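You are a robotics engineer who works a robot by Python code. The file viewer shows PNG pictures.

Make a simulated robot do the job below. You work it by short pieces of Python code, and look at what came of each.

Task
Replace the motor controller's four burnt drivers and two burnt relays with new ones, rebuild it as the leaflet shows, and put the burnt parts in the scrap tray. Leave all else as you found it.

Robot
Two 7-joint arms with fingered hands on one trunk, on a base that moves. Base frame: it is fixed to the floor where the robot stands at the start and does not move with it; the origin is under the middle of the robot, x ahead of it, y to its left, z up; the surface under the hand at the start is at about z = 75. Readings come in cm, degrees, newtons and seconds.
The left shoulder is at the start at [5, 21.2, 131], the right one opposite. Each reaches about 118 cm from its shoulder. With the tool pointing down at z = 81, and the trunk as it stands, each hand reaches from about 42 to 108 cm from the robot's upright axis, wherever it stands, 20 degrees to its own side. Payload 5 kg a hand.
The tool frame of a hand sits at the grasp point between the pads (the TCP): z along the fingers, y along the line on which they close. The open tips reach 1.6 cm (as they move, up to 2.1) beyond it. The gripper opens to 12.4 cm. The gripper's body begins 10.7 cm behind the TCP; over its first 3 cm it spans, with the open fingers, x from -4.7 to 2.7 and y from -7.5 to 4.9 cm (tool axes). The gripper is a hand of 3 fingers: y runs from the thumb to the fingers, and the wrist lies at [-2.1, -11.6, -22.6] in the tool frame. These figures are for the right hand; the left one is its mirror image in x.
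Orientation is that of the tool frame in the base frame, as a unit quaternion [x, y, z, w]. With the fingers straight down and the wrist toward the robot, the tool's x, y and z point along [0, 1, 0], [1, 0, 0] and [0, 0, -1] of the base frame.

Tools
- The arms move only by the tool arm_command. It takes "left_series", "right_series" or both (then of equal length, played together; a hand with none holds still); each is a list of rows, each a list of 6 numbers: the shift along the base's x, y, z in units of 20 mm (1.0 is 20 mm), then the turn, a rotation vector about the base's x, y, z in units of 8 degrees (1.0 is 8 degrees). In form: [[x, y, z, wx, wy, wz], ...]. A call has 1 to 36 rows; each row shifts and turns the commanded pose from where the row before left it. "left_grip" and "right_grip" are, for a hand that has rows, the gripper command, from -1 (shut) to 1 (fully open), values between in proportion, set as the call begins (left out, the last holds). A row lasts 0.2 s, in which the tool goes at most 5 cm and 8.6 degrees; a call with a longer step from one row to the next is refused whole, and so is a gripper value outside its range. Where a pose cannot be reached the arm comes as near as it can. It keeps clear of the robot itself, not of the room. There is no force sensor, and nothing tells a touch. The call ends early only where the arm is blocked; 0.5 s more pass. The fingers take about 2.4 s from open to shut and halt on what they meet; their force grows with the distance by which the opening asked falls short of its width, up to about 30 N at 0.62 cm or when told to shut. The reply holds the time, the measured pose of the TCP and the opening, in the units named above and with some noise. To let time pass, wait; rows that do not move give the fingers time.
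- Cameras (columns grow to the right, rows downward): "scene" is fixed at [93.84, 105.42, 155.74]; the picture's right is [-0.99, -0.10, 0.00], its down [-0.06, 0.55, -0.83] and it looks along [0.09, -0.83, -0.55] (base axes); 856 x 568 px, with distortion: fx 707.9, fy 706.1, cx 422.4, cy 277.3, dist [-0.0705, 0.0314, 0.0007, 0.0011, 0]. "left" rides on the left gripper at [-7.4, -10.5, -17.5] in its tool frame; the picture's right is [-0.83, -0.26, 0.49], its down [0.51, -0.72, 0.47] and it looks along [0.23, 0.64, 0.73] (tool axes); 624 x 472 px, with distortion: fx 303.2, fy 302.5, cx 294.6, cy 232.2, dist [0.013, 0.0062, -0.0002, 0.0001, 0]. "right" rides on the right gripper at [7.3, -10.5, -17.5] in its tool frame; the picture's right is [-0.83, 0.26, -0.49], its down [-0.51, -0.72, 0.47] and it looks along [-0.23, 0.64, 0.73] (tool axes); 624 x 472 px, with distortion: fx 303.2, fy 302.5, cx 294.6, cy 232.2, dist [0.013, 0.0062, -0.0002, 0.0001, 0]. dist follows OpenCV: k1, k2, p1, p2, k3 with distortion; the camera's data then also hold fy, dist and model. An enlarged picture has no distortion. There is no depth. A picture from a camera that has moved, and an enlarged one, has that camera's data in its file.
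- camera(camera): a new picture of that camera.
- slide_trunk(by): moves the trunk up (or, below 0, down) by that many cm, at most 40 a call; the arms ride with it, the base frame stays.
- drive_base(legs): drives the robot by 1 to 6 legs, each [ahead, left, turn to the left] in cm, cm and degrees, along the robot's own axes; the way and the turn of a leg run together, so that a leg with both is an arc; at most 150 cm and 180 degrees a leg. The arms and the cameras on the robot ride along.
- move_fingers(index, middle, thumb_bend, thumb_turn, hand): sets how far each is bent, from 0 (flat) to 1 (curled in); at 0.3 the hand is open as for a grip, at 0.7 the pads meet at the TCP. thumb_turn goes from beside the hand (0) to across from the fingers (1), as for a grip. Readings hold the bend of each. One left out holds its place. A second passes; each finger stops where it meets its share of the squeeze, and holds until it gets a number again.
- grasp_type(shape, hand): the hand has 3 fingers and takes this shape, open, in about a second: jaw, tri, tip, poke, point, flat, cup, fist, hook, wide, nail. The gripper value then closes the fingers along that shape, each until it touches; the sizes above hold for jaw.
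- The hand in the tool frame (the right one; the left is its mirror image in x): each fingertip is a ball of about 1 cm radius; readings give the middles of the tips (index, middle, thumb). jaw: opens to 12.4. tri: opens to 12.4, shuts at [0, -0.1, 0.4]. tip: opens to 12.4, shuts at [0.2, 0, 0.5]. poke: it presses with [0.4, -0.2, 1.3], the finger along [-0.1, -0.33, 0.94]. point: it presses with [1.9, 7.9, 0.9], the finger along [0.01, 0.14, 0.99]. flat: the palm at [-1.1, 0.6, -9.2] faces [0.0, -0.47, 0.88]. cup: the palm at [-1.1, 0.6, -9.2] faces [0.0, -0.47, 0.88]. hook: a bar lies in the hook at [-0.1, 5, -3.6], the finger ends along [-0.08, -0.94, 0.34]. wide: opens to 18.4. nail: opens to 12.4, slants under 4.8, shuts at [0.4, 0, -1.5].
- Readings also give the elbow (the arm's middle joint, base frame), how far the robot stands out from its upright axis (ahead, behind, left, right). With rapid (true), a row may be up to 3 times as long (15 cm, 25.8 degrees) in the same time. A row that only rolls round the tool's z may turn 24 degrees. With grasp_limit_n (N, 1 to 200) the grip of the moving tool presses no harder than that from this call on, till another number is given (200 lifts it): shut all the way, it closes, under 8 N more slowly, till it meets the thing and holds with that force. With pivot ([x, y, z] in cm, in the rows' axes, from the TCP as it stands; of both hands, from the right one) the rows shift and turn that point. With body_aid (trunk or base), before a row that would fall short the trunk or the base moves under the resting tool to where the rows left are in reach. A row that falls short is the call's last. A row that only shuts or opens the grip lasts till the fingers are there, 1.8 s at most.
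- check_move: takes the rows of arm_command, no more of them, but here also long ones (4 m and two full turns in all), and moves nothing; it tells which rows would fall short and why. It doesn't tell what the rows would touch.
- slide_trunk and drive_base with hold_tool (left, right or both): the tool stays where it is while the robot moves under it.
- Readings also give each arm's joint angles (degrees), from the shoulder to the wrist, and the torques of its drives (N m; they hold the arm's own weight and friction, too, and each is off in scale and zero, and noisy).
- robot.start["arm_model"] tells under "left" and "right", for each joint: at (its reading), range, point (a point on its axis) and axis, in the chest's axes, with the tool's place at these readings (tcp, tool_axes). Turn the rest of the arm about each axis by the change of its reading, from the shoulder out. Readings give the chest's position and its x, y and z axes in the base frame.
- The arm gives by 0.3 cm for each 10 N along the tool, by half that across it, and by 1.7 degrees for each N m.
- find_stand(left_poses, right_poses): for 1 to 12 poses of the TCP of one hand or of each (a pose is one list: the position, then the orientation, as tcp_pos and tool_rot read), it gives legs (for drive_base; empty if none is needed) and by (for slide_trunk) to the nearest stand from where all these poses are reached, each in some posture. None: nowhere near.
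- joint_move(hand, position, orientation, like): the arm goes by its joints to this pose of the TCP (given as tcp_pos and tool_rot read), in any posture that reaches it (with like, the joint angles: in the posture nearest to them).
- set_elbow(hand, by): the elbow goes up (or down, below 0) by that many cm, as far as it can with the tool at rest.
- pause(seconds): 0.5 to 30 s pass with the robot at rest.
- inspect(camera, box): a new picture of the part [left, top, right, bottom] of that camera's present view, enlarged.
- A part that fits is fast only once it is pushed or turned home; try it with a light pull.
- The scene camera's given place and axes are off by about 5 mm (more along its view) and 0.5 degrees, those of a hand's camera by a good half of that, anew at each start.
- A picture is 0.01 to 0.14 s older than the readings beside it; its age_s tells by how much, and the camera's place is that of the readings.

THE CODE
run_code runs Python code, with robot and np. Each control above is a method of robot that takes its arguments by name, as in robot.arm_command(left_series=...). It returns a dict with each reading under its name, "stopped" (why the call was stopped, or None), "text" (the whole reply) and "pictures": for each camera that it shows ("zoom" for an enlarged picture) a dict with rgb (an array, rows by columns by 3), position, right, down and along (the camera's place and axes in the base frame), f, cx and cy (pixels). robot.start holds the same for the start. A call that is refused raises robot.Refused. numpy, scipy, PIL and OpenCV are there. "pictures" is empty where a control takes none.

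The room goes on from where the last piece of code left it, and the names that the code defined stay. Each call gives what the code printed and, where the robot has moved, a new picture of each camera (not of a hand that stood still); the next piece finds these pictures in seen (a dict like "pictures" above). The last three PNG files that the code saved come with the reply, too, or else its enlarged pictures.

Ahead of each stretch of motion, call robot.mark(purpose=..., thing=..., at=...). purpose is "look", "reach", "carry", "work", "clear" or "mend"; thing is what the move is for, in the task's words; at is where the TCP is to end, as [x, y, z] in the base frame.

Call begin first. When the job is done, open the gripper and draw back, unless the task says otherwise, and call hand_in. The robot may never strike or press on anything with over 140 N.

Request:
begin()

```text
The code runs in /workdir/runs/start0.
t: 0.0
left_tcp_pos: [79.17, -1.35, 97.95]
left_tool_rot: [0.707, 0.707, 0.0, 0.0]
left_grip_width: 12.36
left_shape: jaw
left_bend: [0.3, 0.3, 0.3, 0.97]
left_fingertips: [[-0.9, 7.07, 0.38], [1.63, 7.25, 0.51], [-0.01, -7.24, 0.17]]
left_joint angles: [68.8, 16.0, -46.2, 96.3, 19.6, -93.1, 46.1]
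left_joint torques: [45.33, 0.62, 14.59, 11.04, -1.05, 0.04, -0.03]
left_elbow: [42.2, 31.94, 102.28]
right_tcp_pos: [60.04, -57.69, 100.18]
right_tool_rot: [0.707, 0.707, 0.0, 0.0]
right_grip_width: 12.39
right_shape: jaw
right_bend: [0.3, 0.3, 0.3, 0.97]
right_fingertips: [[0.93, 7.11, 0.36], [-1.53, 7.14, 0.54], [-0.08, -7.23, 0.22]]
right_joint angles: [-4.9, 79.4, 22.4, 110.1, 68.5, -55.3, 19.3]
right_joint torques: [19.74, 29.24, 23.78, 3.27, -0.06, 0.34, -0.47]
right_elbow: [4.83, -68.64, 123.1]
trunk travel left (down, up): [-49.8, 6.6]
robot x, y, heading: [0.17, 0.23, -0.2]
stands out: [88.9, 26.0, 40.7, 76.4]
chest position: [3.16, -0.03, 131.66]
chest axes: [[0.9403, 0.0, -0.3403], [0.0, 1.0, 0.0], [0.3403, 0.0, 0.9403]]
at 0 s; pictures: scene, right, left
```

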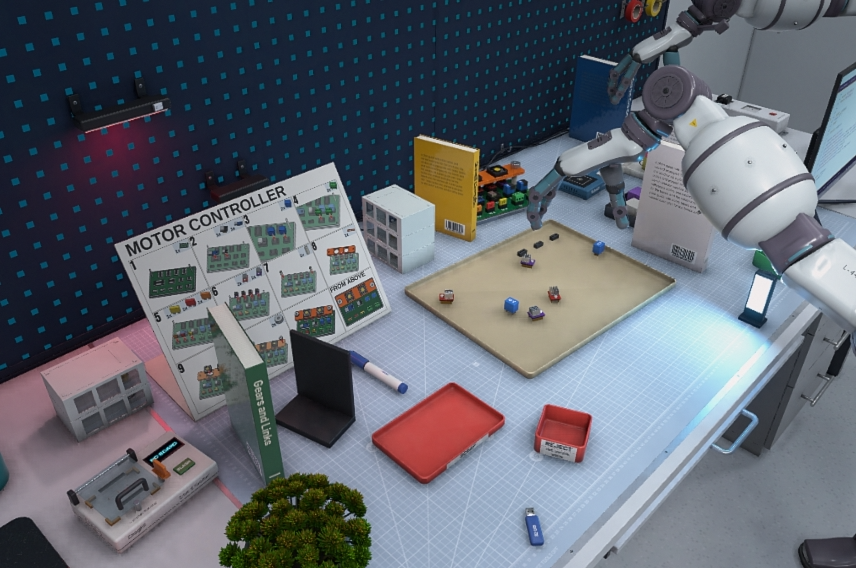

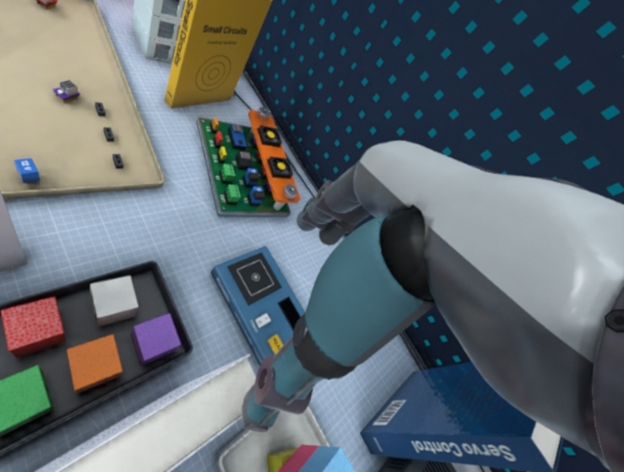

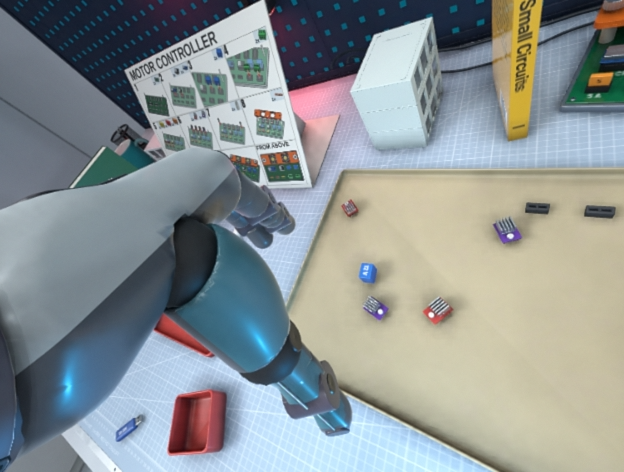

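```python
import numpy as np, cv2
from PIL import Image
def save(p,name,scale=1):
    im=Image.fromarray(p['rgb'] if isinstance(p,dict) else p)
    if scale!=1: im=im.resize((int(im.width*scale),int(im.height*scale)),Image.LANCZOS)
    im.save(name)
r=robot.inspect(camera='scene',box=[105,155,405,425]); print(r['text'])
z=r['pictures']['zoom']; print({k:(v if k!='rgb' else v.shape) for k,v in z.items()})
save(z,'a.png')
r=robot.inspect(camera='right',box=[180,90,320,230]); save(r['pictures']['zoom'],'b.png')
r=robot.inspect(camera='scene',box=[460,150,550,230]); save(r['pictures']['zoom'],'c.png')
print(robot.start.keys())
print(robot.start['arm_model'])
```

```text
2.07 times; it has an f, cx and cy of its own
{'position': array([ 93.84, 105.42, 155.74]), 'right': array([-0.9947, -0.1033,  0.    ]), 'down': array([-0.0569,  0.5474, -0.8349]), 'along': array([ 0.0862, -0.8304, -0.5504]), 'f': 1462.3, 'cx': 779.4, 'cy': 257.7, 'age_s': 0.089, 'rgb': (569, 856, 3)}
dict_keys(['stopped', 'text', 't', 'left_tcp_pos', 'left_tool_rot', 'left_grip_width', 'left_shape', 'left_bend', 'left_fingertips', 'left_joint angles', 'left_joint torques', 'left_elbow', 'right_tcp_pos', 'right_tool_rot', 'right_grip_width', 'right_shape', 'right_bend', 'right_fingertips', 'right_joint angles', 'right_joint torques', 'right_elbow', 'trunk travel left (down, up)', 'robot x, y, heading', 'stands out', 'chest position', 'chest axes', 'pictures', 'arm_model'])
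{'left': {'at': [68.83, 15.97, -46.17, 96.35, 19.63, -93.05, 46.12], 'range': [[-66.0, 170.0], [-23.0, 147.0], [-147.0, 147.0], [2.0, 144.0], [-164.0, 164.0], [-115.0, 115.0], [-172.0, 172.0]], 'point': [[2.0, 12.79, 0.0], [2.0, 21.17, 0.0], [14.87, 25.12, -4.98], [46.45, 31.84, -14.55], [54.53, 22.38, -6.96], [64.55, 0.77, 11.33], [69.15, 0.77, 8.32]], 'axis': [[0.0, -1.0, 0.0], [0.3612, 0.0, 0.9325], [-0.8965, -0.2751, 0.3473], [-0.0829, -0.6658, -0.7415], [-0.3334, 0.7198, -0.6089], [-0.3936, -0.6932, -0.6038], [-0.8377, 0.0, 0.5461]], 'slides': [False, False, False, False, False, False, False], 'tcp': [83.11, -1.37, -5.94], 'tool_axes': [[0.0, 1.0, 0.0], [0.9403, 0.0, 0.3404], [0.3404, 0.0, -0.9403]]}, 'right': {'at': [-4.92, 79.43, 22.38, 110.07, 68.53, -55.27, 19.32], 'range': [[-66.0, 170.0], [-23.0, 147.0], [-147.0, 147.0], [2.0, 144.0], [-164.0, 164.0], [-115.0, 115.0], [-172.0, 172.0]], 'point': [[2.0, -12.8, 0.0], [2.0, -21.17, 0.0], [1.77, -35.28, -2.62], [4.67, -68.45, -7.69], [18.52, -68.01, -3.16], [45.57, -59.85, 7.0], [50.18, -59.85, 4.0]], 'axis': [[0.0, -1.0, 0.0], [-0.9963, 0.0, 0.0858], [-0.0157, -0.983, -0.1828], [-0.3014, -0.1696, 0.9383], [0.9009, 0.2718, 0.3385], [0.1805, -0.9437, 0.2774], [0.8377, -0.0003, -0.5461]], 'slides': [False, False, False, False, False, False, False], 'tcp': [64.14, -57.73, -10.26], 'tool_axes': [[0.0002, 1.0, -0.0002], [0.9403, -0.0002, 0.3404], [0.3404, -0.0003, -0.9403]]}}
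at 0 s; pictures: a.png, b.png, c.png
```

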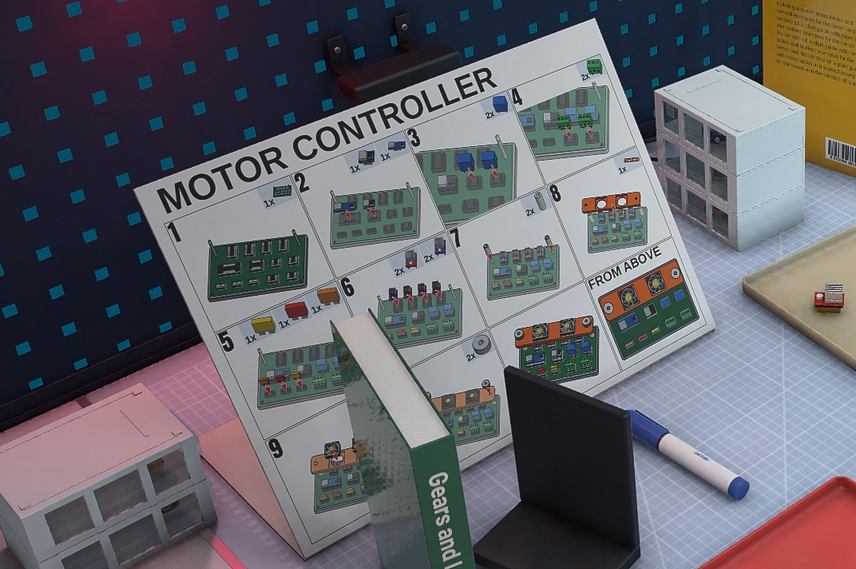

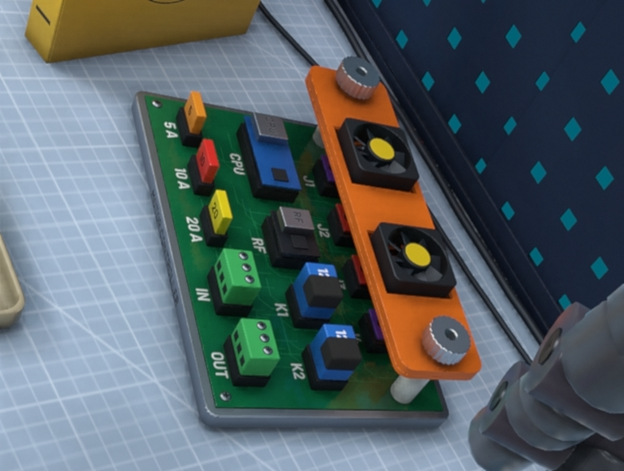

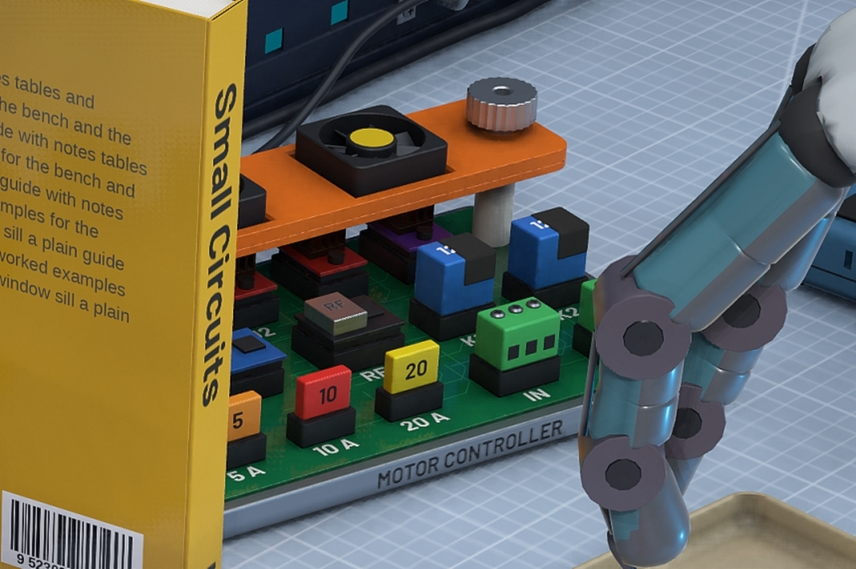

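```python
def zoom(cam,box,name,scale=1):
    r=robot.inspect(camera=cam,box=box); z=r['pictures']['zoom']; save(z,name,scale); return z
zoom('scene',[130,205,270,300],'a.png',1.4)
zoom('scene',[235,170,375,265],'b.png',1.4)
zoom('scene',[145,270,285,365],'c.png',1.4)
```

```text
at 0 s; pictures: a.png, b.png, c.png
```

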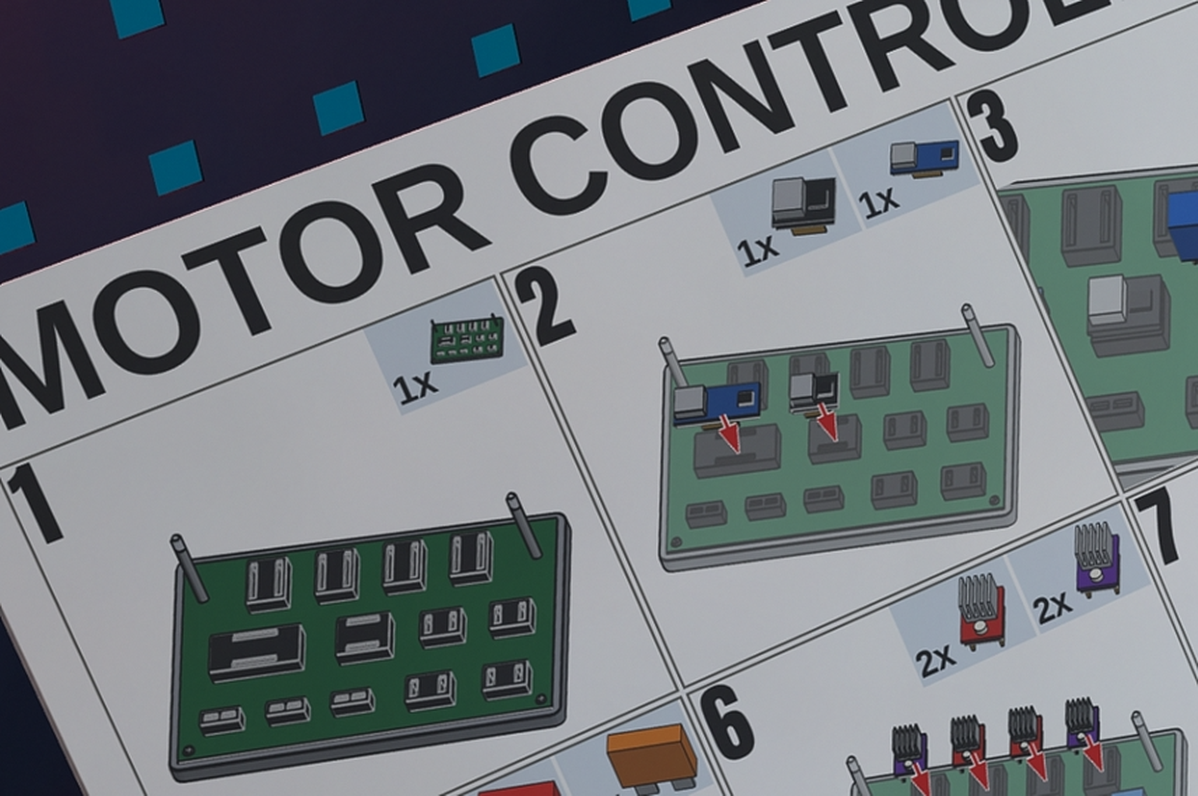

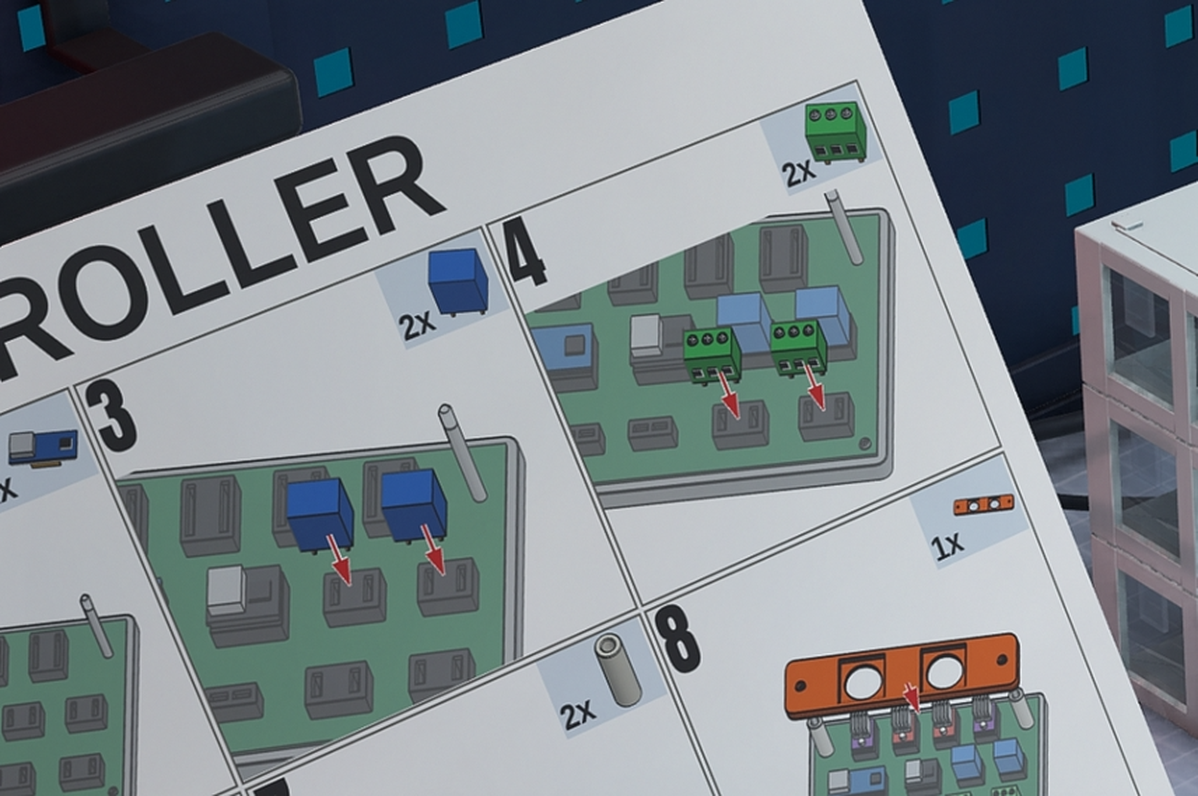

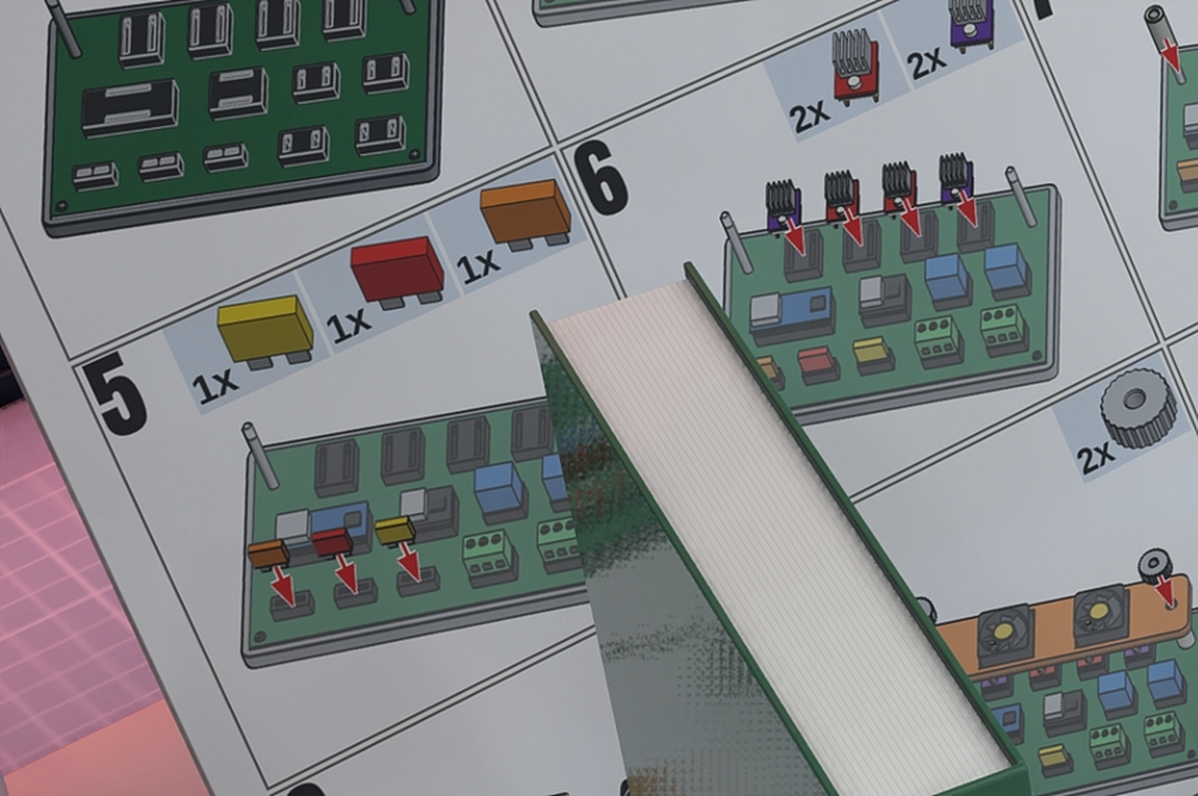

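```python
zoom('scene',[260,235,400,345],'a.png',1.4)
zoom('scene',[175,320,315,415],'b.png',1.4)
zoom('left',[120,0,320,200],'c.png',2)
```

```text
at 0 s; pictures: a.png, b.png, c.png
```

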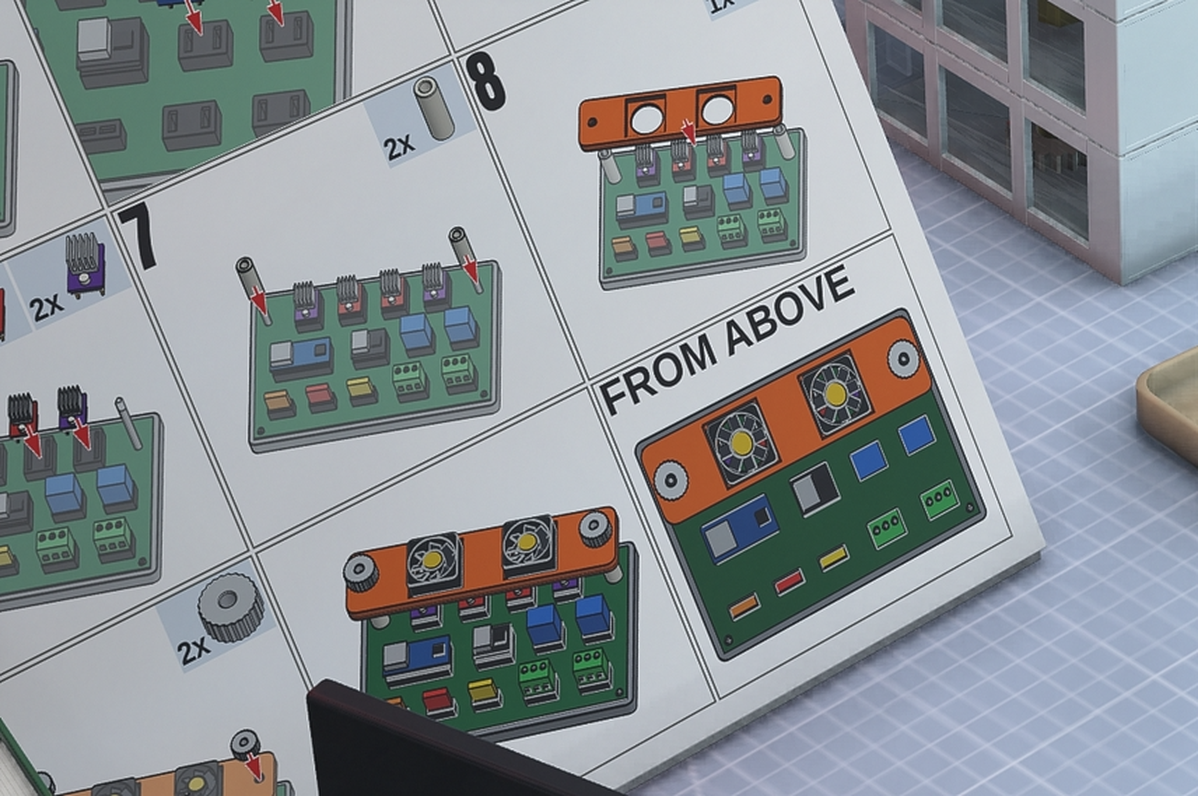

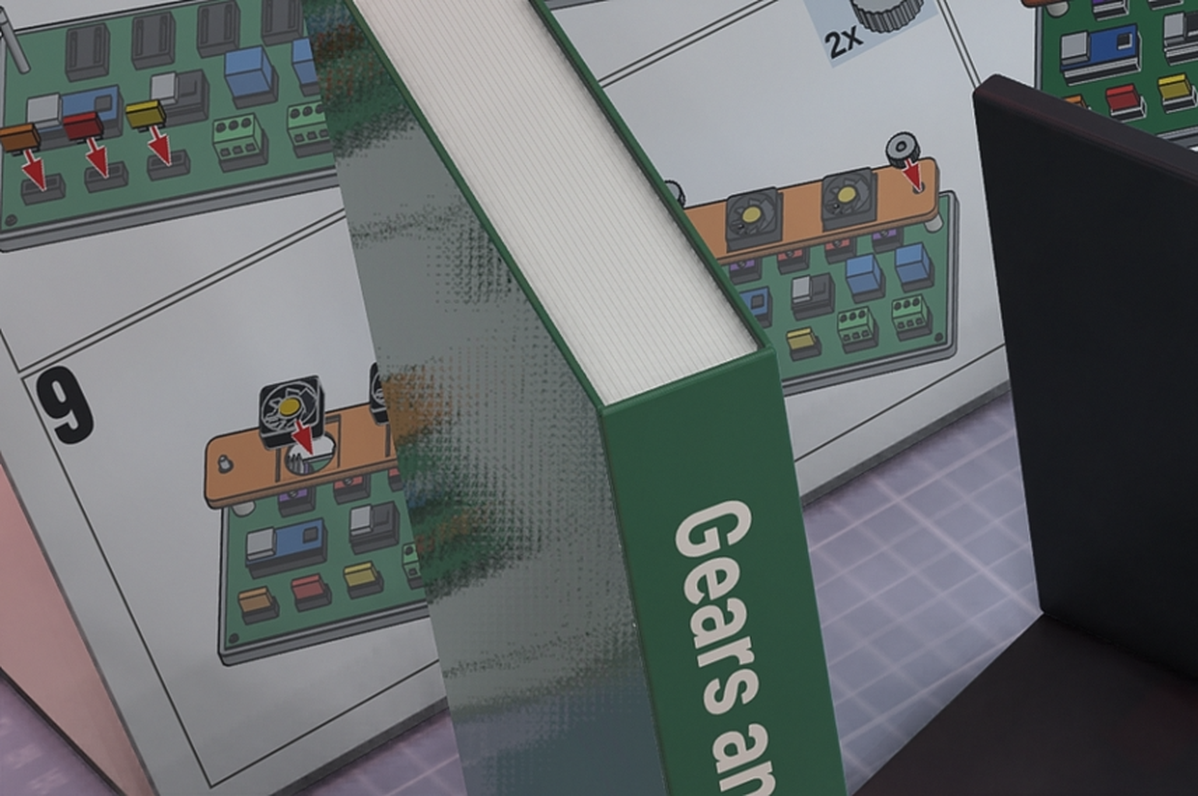

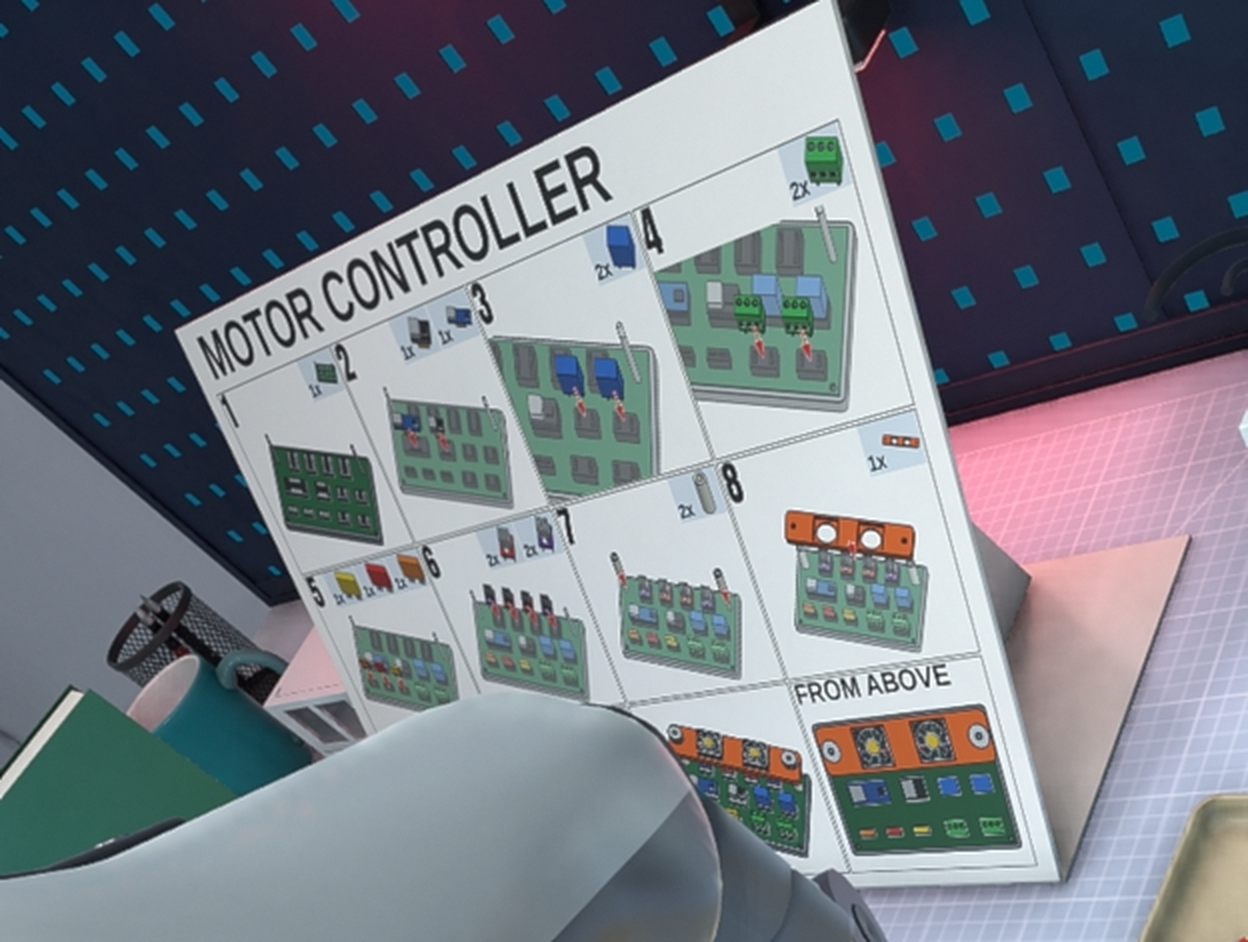

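```python
zoom('scene',[360,365,600,500],'a.png',1.4)
zoom('scene',[430,225,620,335],'b.png',1.4)
zoom('left',[325,180,465,335],'c.png',2)
```

```text
at 0 s; pictures: a.png, b.png, c.png
```

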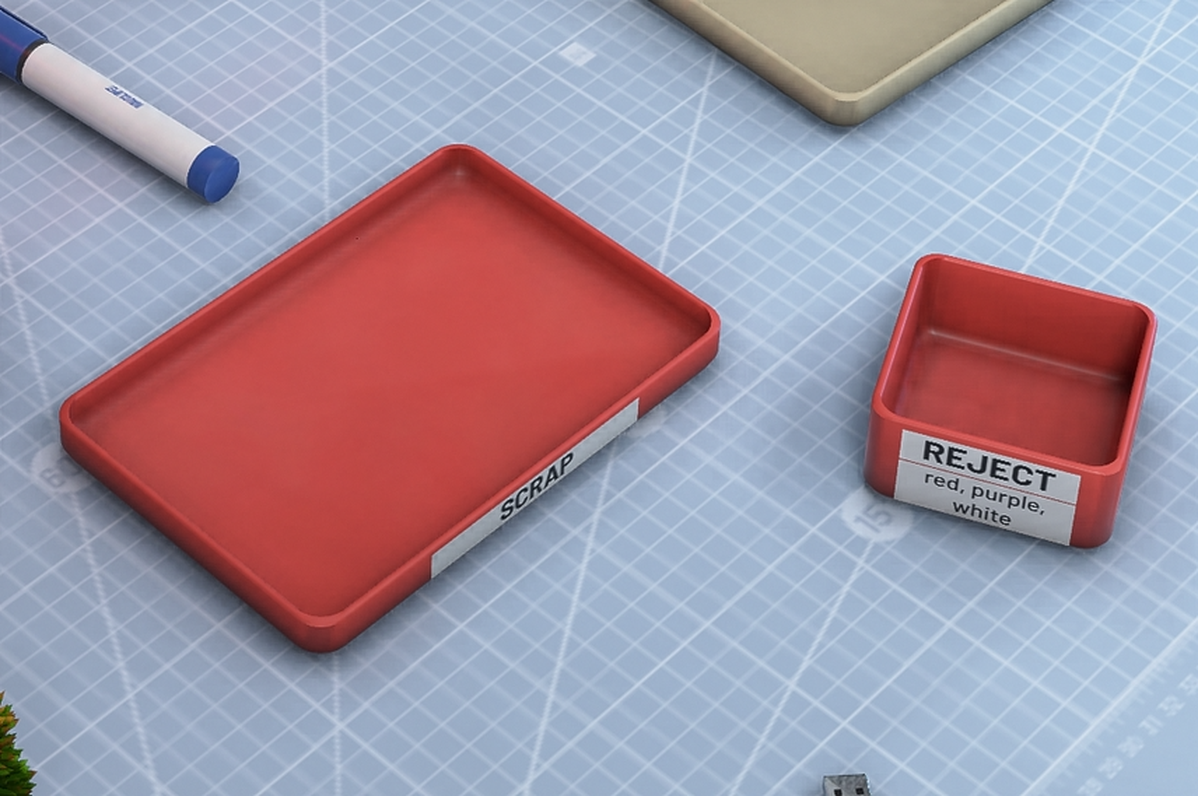

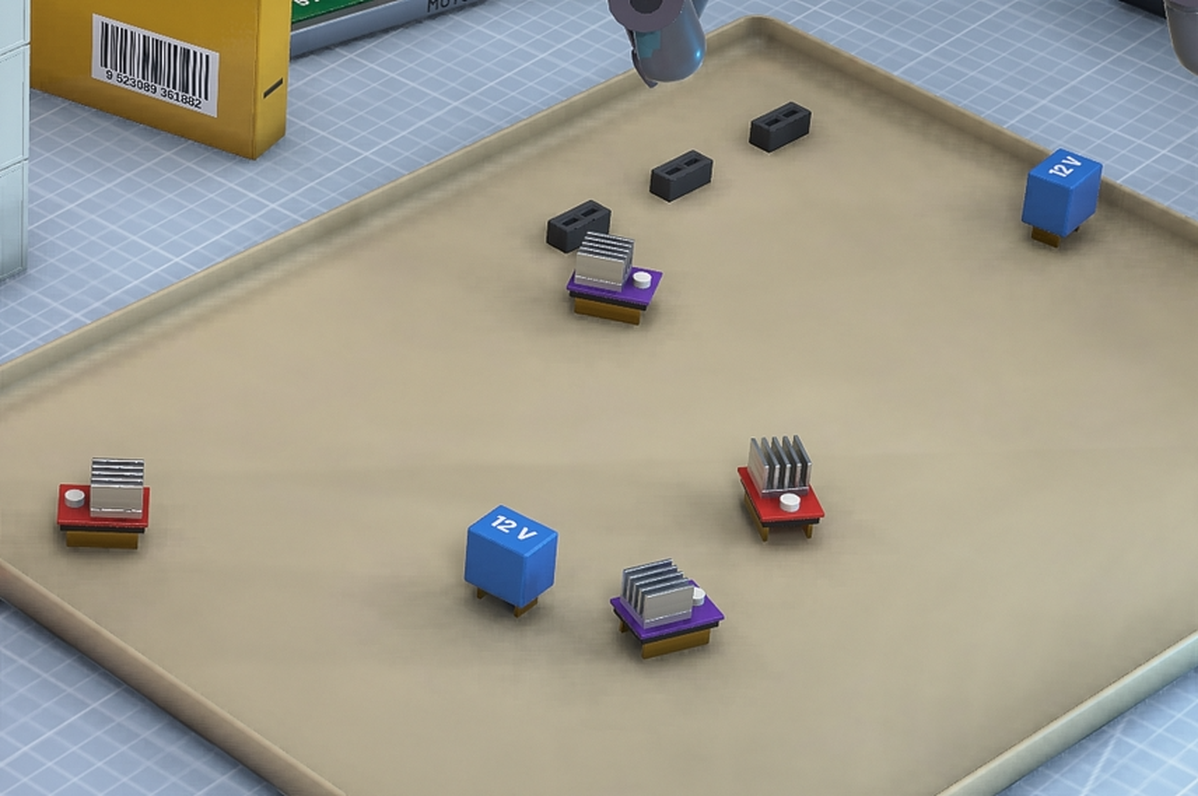

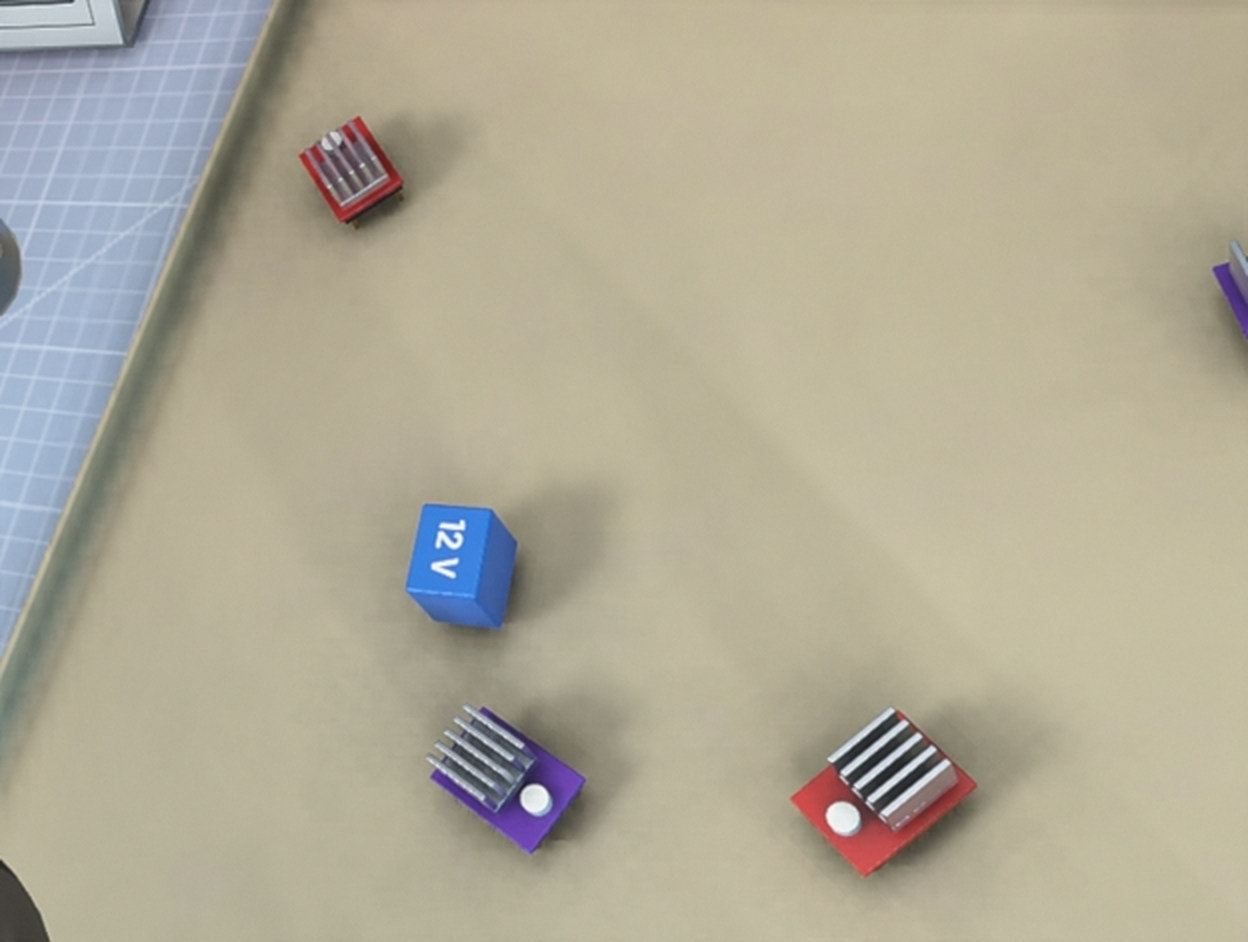

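```python
from scipy.spatial.transform import Rotation as Rot
from scipy.optimize import least_squares
np.set_printoptions(precision=2,suppress=True,linewidth=160)
P={}
def zoom(cam,box,name,scale=1):
    r=robot.inspect(camera=cam,box=box); z=r['pictures']['zoom']; z['scale']=scale; z['cam']=cam
    P[name]=z; save(z,name+'.png',scale); return z
def Rc(p):
    R=np.array([p['right'],p['down'],p['along']],float); U,S,V=np.linalg.svd(R); return U@V
def ray(p,u,v):
    if isinstance(p,str): p=P[p]
    s=p.get('scale',1); u=(u+.5)/s-.5; v=(v+.5)/s-.5
    if 'dist' in p:
        K=np.array([[p['f'],0,p['cx']],[0,p.get('fy',p['f']),p['cy']],[0,0,1.]])
        x,y=cv2.undistortPoints(np.array([[[u,v]]],float),K,np.array(p['dist'],float))[0,0]
    else: x=(u-p['cx'])/p['f']; y=(v-p['cy'])/p['f']
    d=Rc(p).T@np.array([x,y,1]); return np.array(p['position'],float),d/np.linalg.norm(d)
def onz(p,u,v,z):
    o,d=ray(p,u,v); return o+d*(z-o[2])/d[2]
def tri(*obs):
    A=np.zeros((3,3));b=np.zeros(3);rs=[]
    for p,u,v in obs:
        o,d=ray(p,u,v);M=np.eye(3)-np.outer(d,d);A+=M;b+=M@o;rs.append((o,M))
    X=np.linalg.solve(A,b);return X,np.array([np.linalg.norm(M@(X-o)) for o,M in rs])
def proj(p,X):
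    if isinstance(p,str): p=P[p]
    X=np.atleast_2d(X);c=(X-np.array(p['position']))@Rc(p).T
    if 'dist' in p:
        K=np.array([[p['f'],0,p['cx']],[0,p.get('fy',p['f']),p['cy']],[0,0,1.]])
        uv=cv2.projectPoints(c,np.zeros(3),np.zeros(3),K,np.array(p['dist'],float))[0][:,0]
    else: uv=c[:,:2]/c[:,2:]*p['f']+[p['cx'],p['cy']]
    s=p.get('scale',1); return (uv+.5)*s-.5
for k,v in robot.start['pictures'].items():
    P[k+'0']=v; print(k,{a:b for a,b in v.items() if a!='rgb'})
zoom('right',[185,100,325,225],'r_b0',2)
zoom('scene',[460,150,550,230],'s_b0',1.5)
zoom('left',[524,0,624,125],'l_b0',2)
for k in ['r_b0','s_b0','l_b0']: print({a:b for a,b in P[k].items() if a!='rgb'})
```

```text
scene {'position': array([ 93.84, 105.42, 155.74]), 'right': array([-0.99, -0.1 ,  0.  ]), 'down': array([-0.06,  0.55, -0.83]), 'along': array([ 0.09, -0.83, -0.55]), 'f': 707.9, 'cx': 422.4, 'cy': 277.3, 'fy': 706.1, 'dist': array([-0.07,  0.03,  0.  ,  0.  ,  0.  ]), 'model': 'radial', 'age_s': 0.089}
right {'position': array([ 49.45, -50.37, 117.75]), 'right': array([ 0.26, -0.83,  0.49]), 'down': array([-0.72, -0.51, -0.47]), 'along': array([ 0.64, -0.23, -0.73]), 'f': 303.2, 'cx': 294.6, 'cy': 232.2, 'fy': 302.5, 'dist': array([ 0.01,  0.01, -0.  ,  0.  ,  0.  ]), 'model': 'radial', 'age_s': 0.039}
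left {'position': array([ 68.86,  -8.65, 115.34]), 'right': array([-0.26, -0.83, -0.49]), 'down': array([-0.72,  0.51, -0.47]), 'along': array([ 0.64,  0.23, -0.73]), 'f': 303.2, 'cx': 294.6, 'cy': 232.2, 'fy': 302.5, 'dist': array([ 0.01,  0.01, -0.  ,  0.  ,  0.  ]), 'model': 'radial', 'age_s': 0.029}
{'position': array([ 49.45, -50.37, 117.75]), 'right': array([ 0.26, -0.83,  0.49]), 'down': array([-0.72, -0.51, -0.47]), 'along': array([ 0.64, -0.23, -0.73]), 'f': 1144.3, 'cx': 461.1, 'cy': 498.3, 'age_s': 0.039, 'scale': 2, 'cam': 'right'}
{'position': array([ 93.84, 105.42, 155.74]), 'right': array([-0.99, -0.1 ,  0.  ]), 'down': array([-0.06,  0.55, -0.83]), 'along': array([ 0.09, -0.83, -0.55]), 'f': 4985.1, 'cx': -155.6, 'cy': 902.6, 'age_s': 0.089, 'scale': 1.5, 'cam': 'scene'}
{'position': array([ 68.86,  -8.65, 115.34]), 'right': array([-0.26, -0.83, -0.49]), 'down': array([-0.72,  0.51, -0.47]), 'along': array([ 0.64,  0.23, -0.73]), 'f': 1162.8, 'cx': -623.2, 'cy': 872.6, 'age_s': 0.029, 'scale': 2, 'cam': 'left'}
at 0 s; pictures: r_b0.png, s_b0.png, l_b0.png
```

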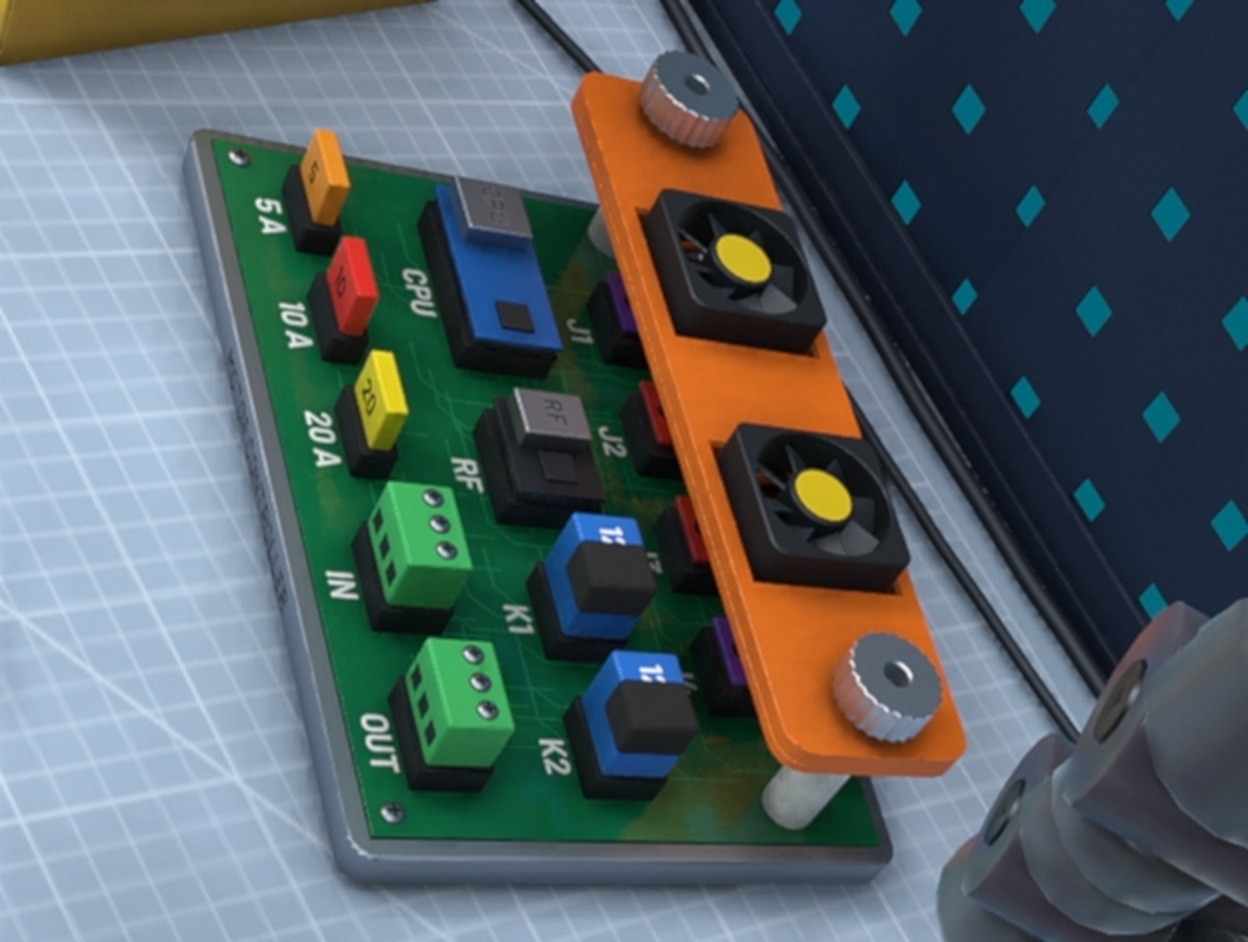

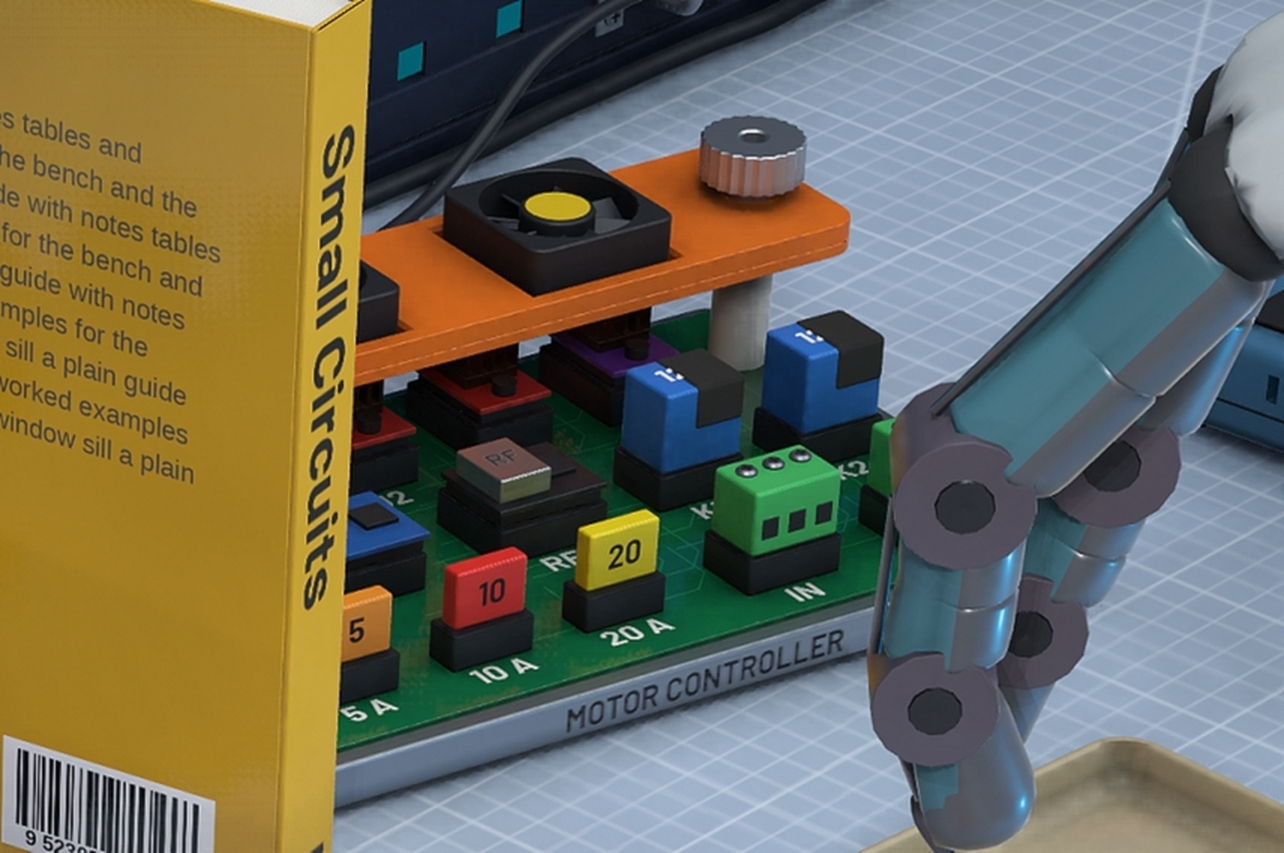

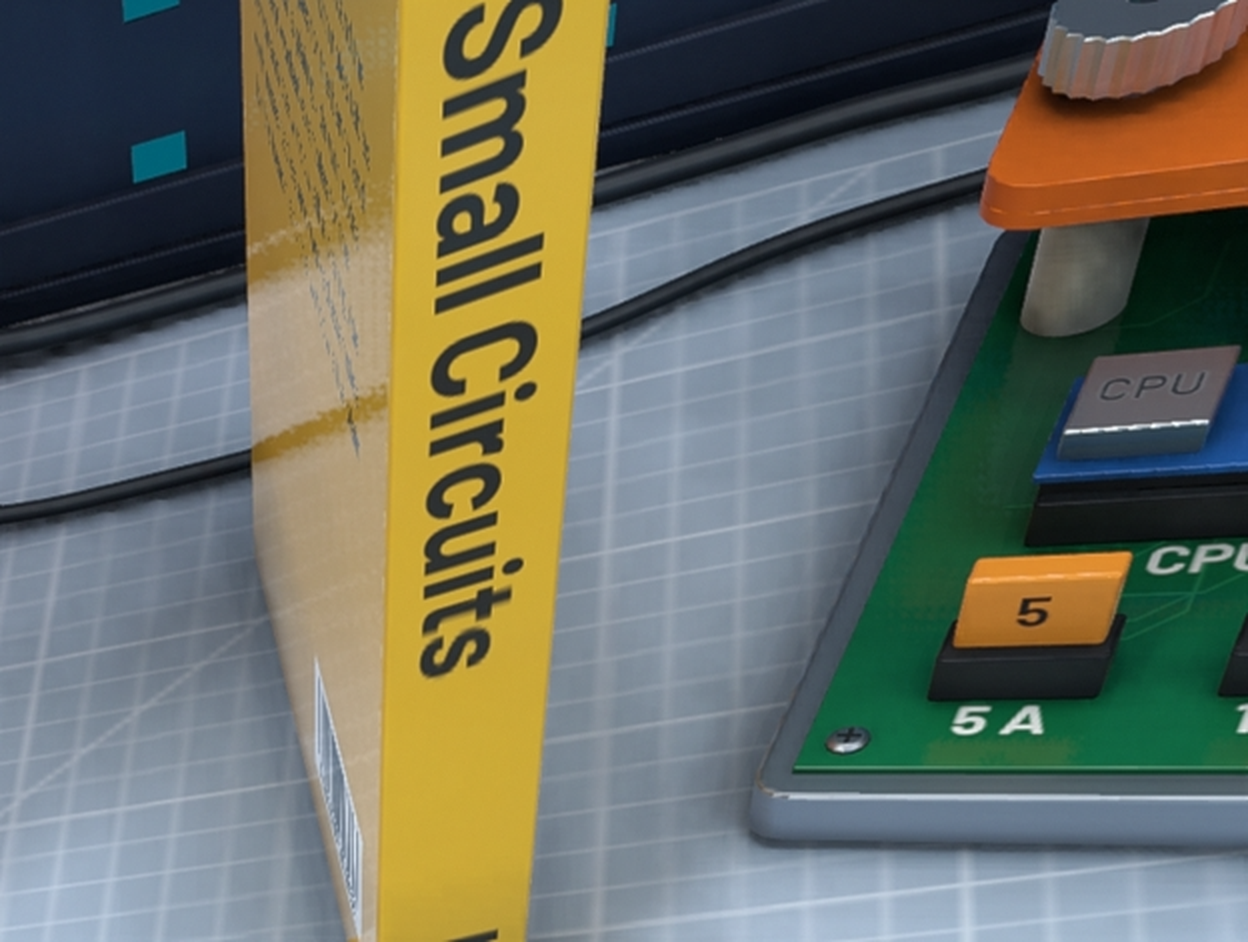

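```python
def T(n,*o):
    X,e=tri(*o); print(n,X,e); return X
T('nutR',('r_b0',899,673),('s_b0',754,135))
T('fanR',('r_b0',823,496),('s_b0',557,206))
T('screw IN mid',('r_b0',440,524),('s_b0',773,462))
T('screwFL',('r_b0',238,157),('l_b0',848,739))
T('5',('r_b0',315,174),('l_b0',1033,612),('s_b0',356,629))
T('5',('r_b0',315,174),('l_b0',1033,612))
T('RF',('r_b0',553,412),('s_b0',503,458))
T('CPU',('r_b0',492,206),('l_b0',1153,387))
for n,u,v,z in [('screwFL',238,157,76.2),('screwFR',392,813,76.2),('nutL',698,83,81),('nutR',899,673,81)]:
    print(n,onz('r_b0',u,v,z))
print('tray corners')
for u,v in [(405,290),(553,221),(676,280),(530,378)]: print(onz('scene0',u,v,76))
print('scrap')
for u,v in [(372,438),(451,383),(504,419),(423,478)]: print(onz('scene0',u,v,76.5))
print('yellow book', onz('scene0',472,242,75),onz('scene0',476,238,75),onz('left0',508,140,75),onz('left0',528,137,75),onz('right0',170,108,75),onz('right0',235,97,75))
print('white book', onz('scene0',632,247,75),onz('scene0',702,272,75),onz('scene0',707,266,75))
print('wall', onz('scene0',0,383,75),onz('scene0',560,135,75),onz('right0',245,75,75),onz('right0',400,345,75))
print('edge', onz('scene0',570,567,75),onz('scene0',820,310,75))
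print('drawer', onz('scene0',403,274,75),onz('scene0',434,259,75),onz('scene0',365,250,75))
print('lamp', onz('scene0',740,318,75),onz('scene0',760,327,75))
zoom('scene',[400,0,856,300],'s_ov',1.5)
zoom('right',[0,0,330,250],'r_ov',2)
zoom('right',[0,220,460,472],'r_ov2',2)
```

```text
nutR [ 87.6  -58.22  83.16] [0.07 0.07]
fanR [ 92.09 -55.02  82.56] [0.02 0.02]
screw IN mid [ 87.04 -47.93  79.85] [0.13 0.13]
screwFL [ 98.13 -38.48  76.1 ] [0.12 0.12]
5 [ 96.37 -40.38  78.62] [0.41 0.68 0.47]
5 [ 97.35 -40.54  77.65] [0.15 0.15]
RF [ 93.05 -48.64  79.24] [0.07 0.07]
CPU [ 99.83 -44.45  78.01] [0.12 0.12]
screwFL [ 98.19 -38.52  76.2 ]
screwFR [ 82.3  -50.36  76.2 ]
nutL [105.6  -47.21  81.  ]
nutR [ 90.09 -58.75  81.  ]
tray corners
[109.3   -9.95  76.  ]
[ 78.48 -41.87  76.  ]
[ 54.51 -19.29  76.  ]
[85.1  13.99 76.  ]
scrap
[109.28  30.79  76.5 ]
[98.24 17.14 76.5 ]
[89.41 24.66 76.5 ]
[100.79  37.7   76.5 ]
yellow book [ 96.91 -31.9   75.  ] [ 96.09 -33.78  75.  ] [ 98.21 -30.27  75.  ] [ 96.97 -32.09  75.  ] [ 97.33 -32.28  75.  ] [112.49 -39.64  75.  ]
white book [ 61.29 -33.49  75.  ] [ 47.85 -24.58  75.  ] [ 46.23 -27.14  75.  ]
wall [175.52  24.07  75.  ] [ 73.4  -98.25  75.  ] [122.62 -38.01  75.  ] [ 76.35 -91.55  75.  ]
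edge [80.59 49.2  75.  ] [ 27.39 -12.88  75.  ]
drawer [110.65 -17.23  75.  ] [104.74 -23.81  75.  ] [120.2  -25.99  75.  ]
lamp [44.14 -8.55 75.  ] [41.07 -5.98 75.  ]
at 0 s; pictures: s_ov.png, r_ov.png, r_ov2.png
```

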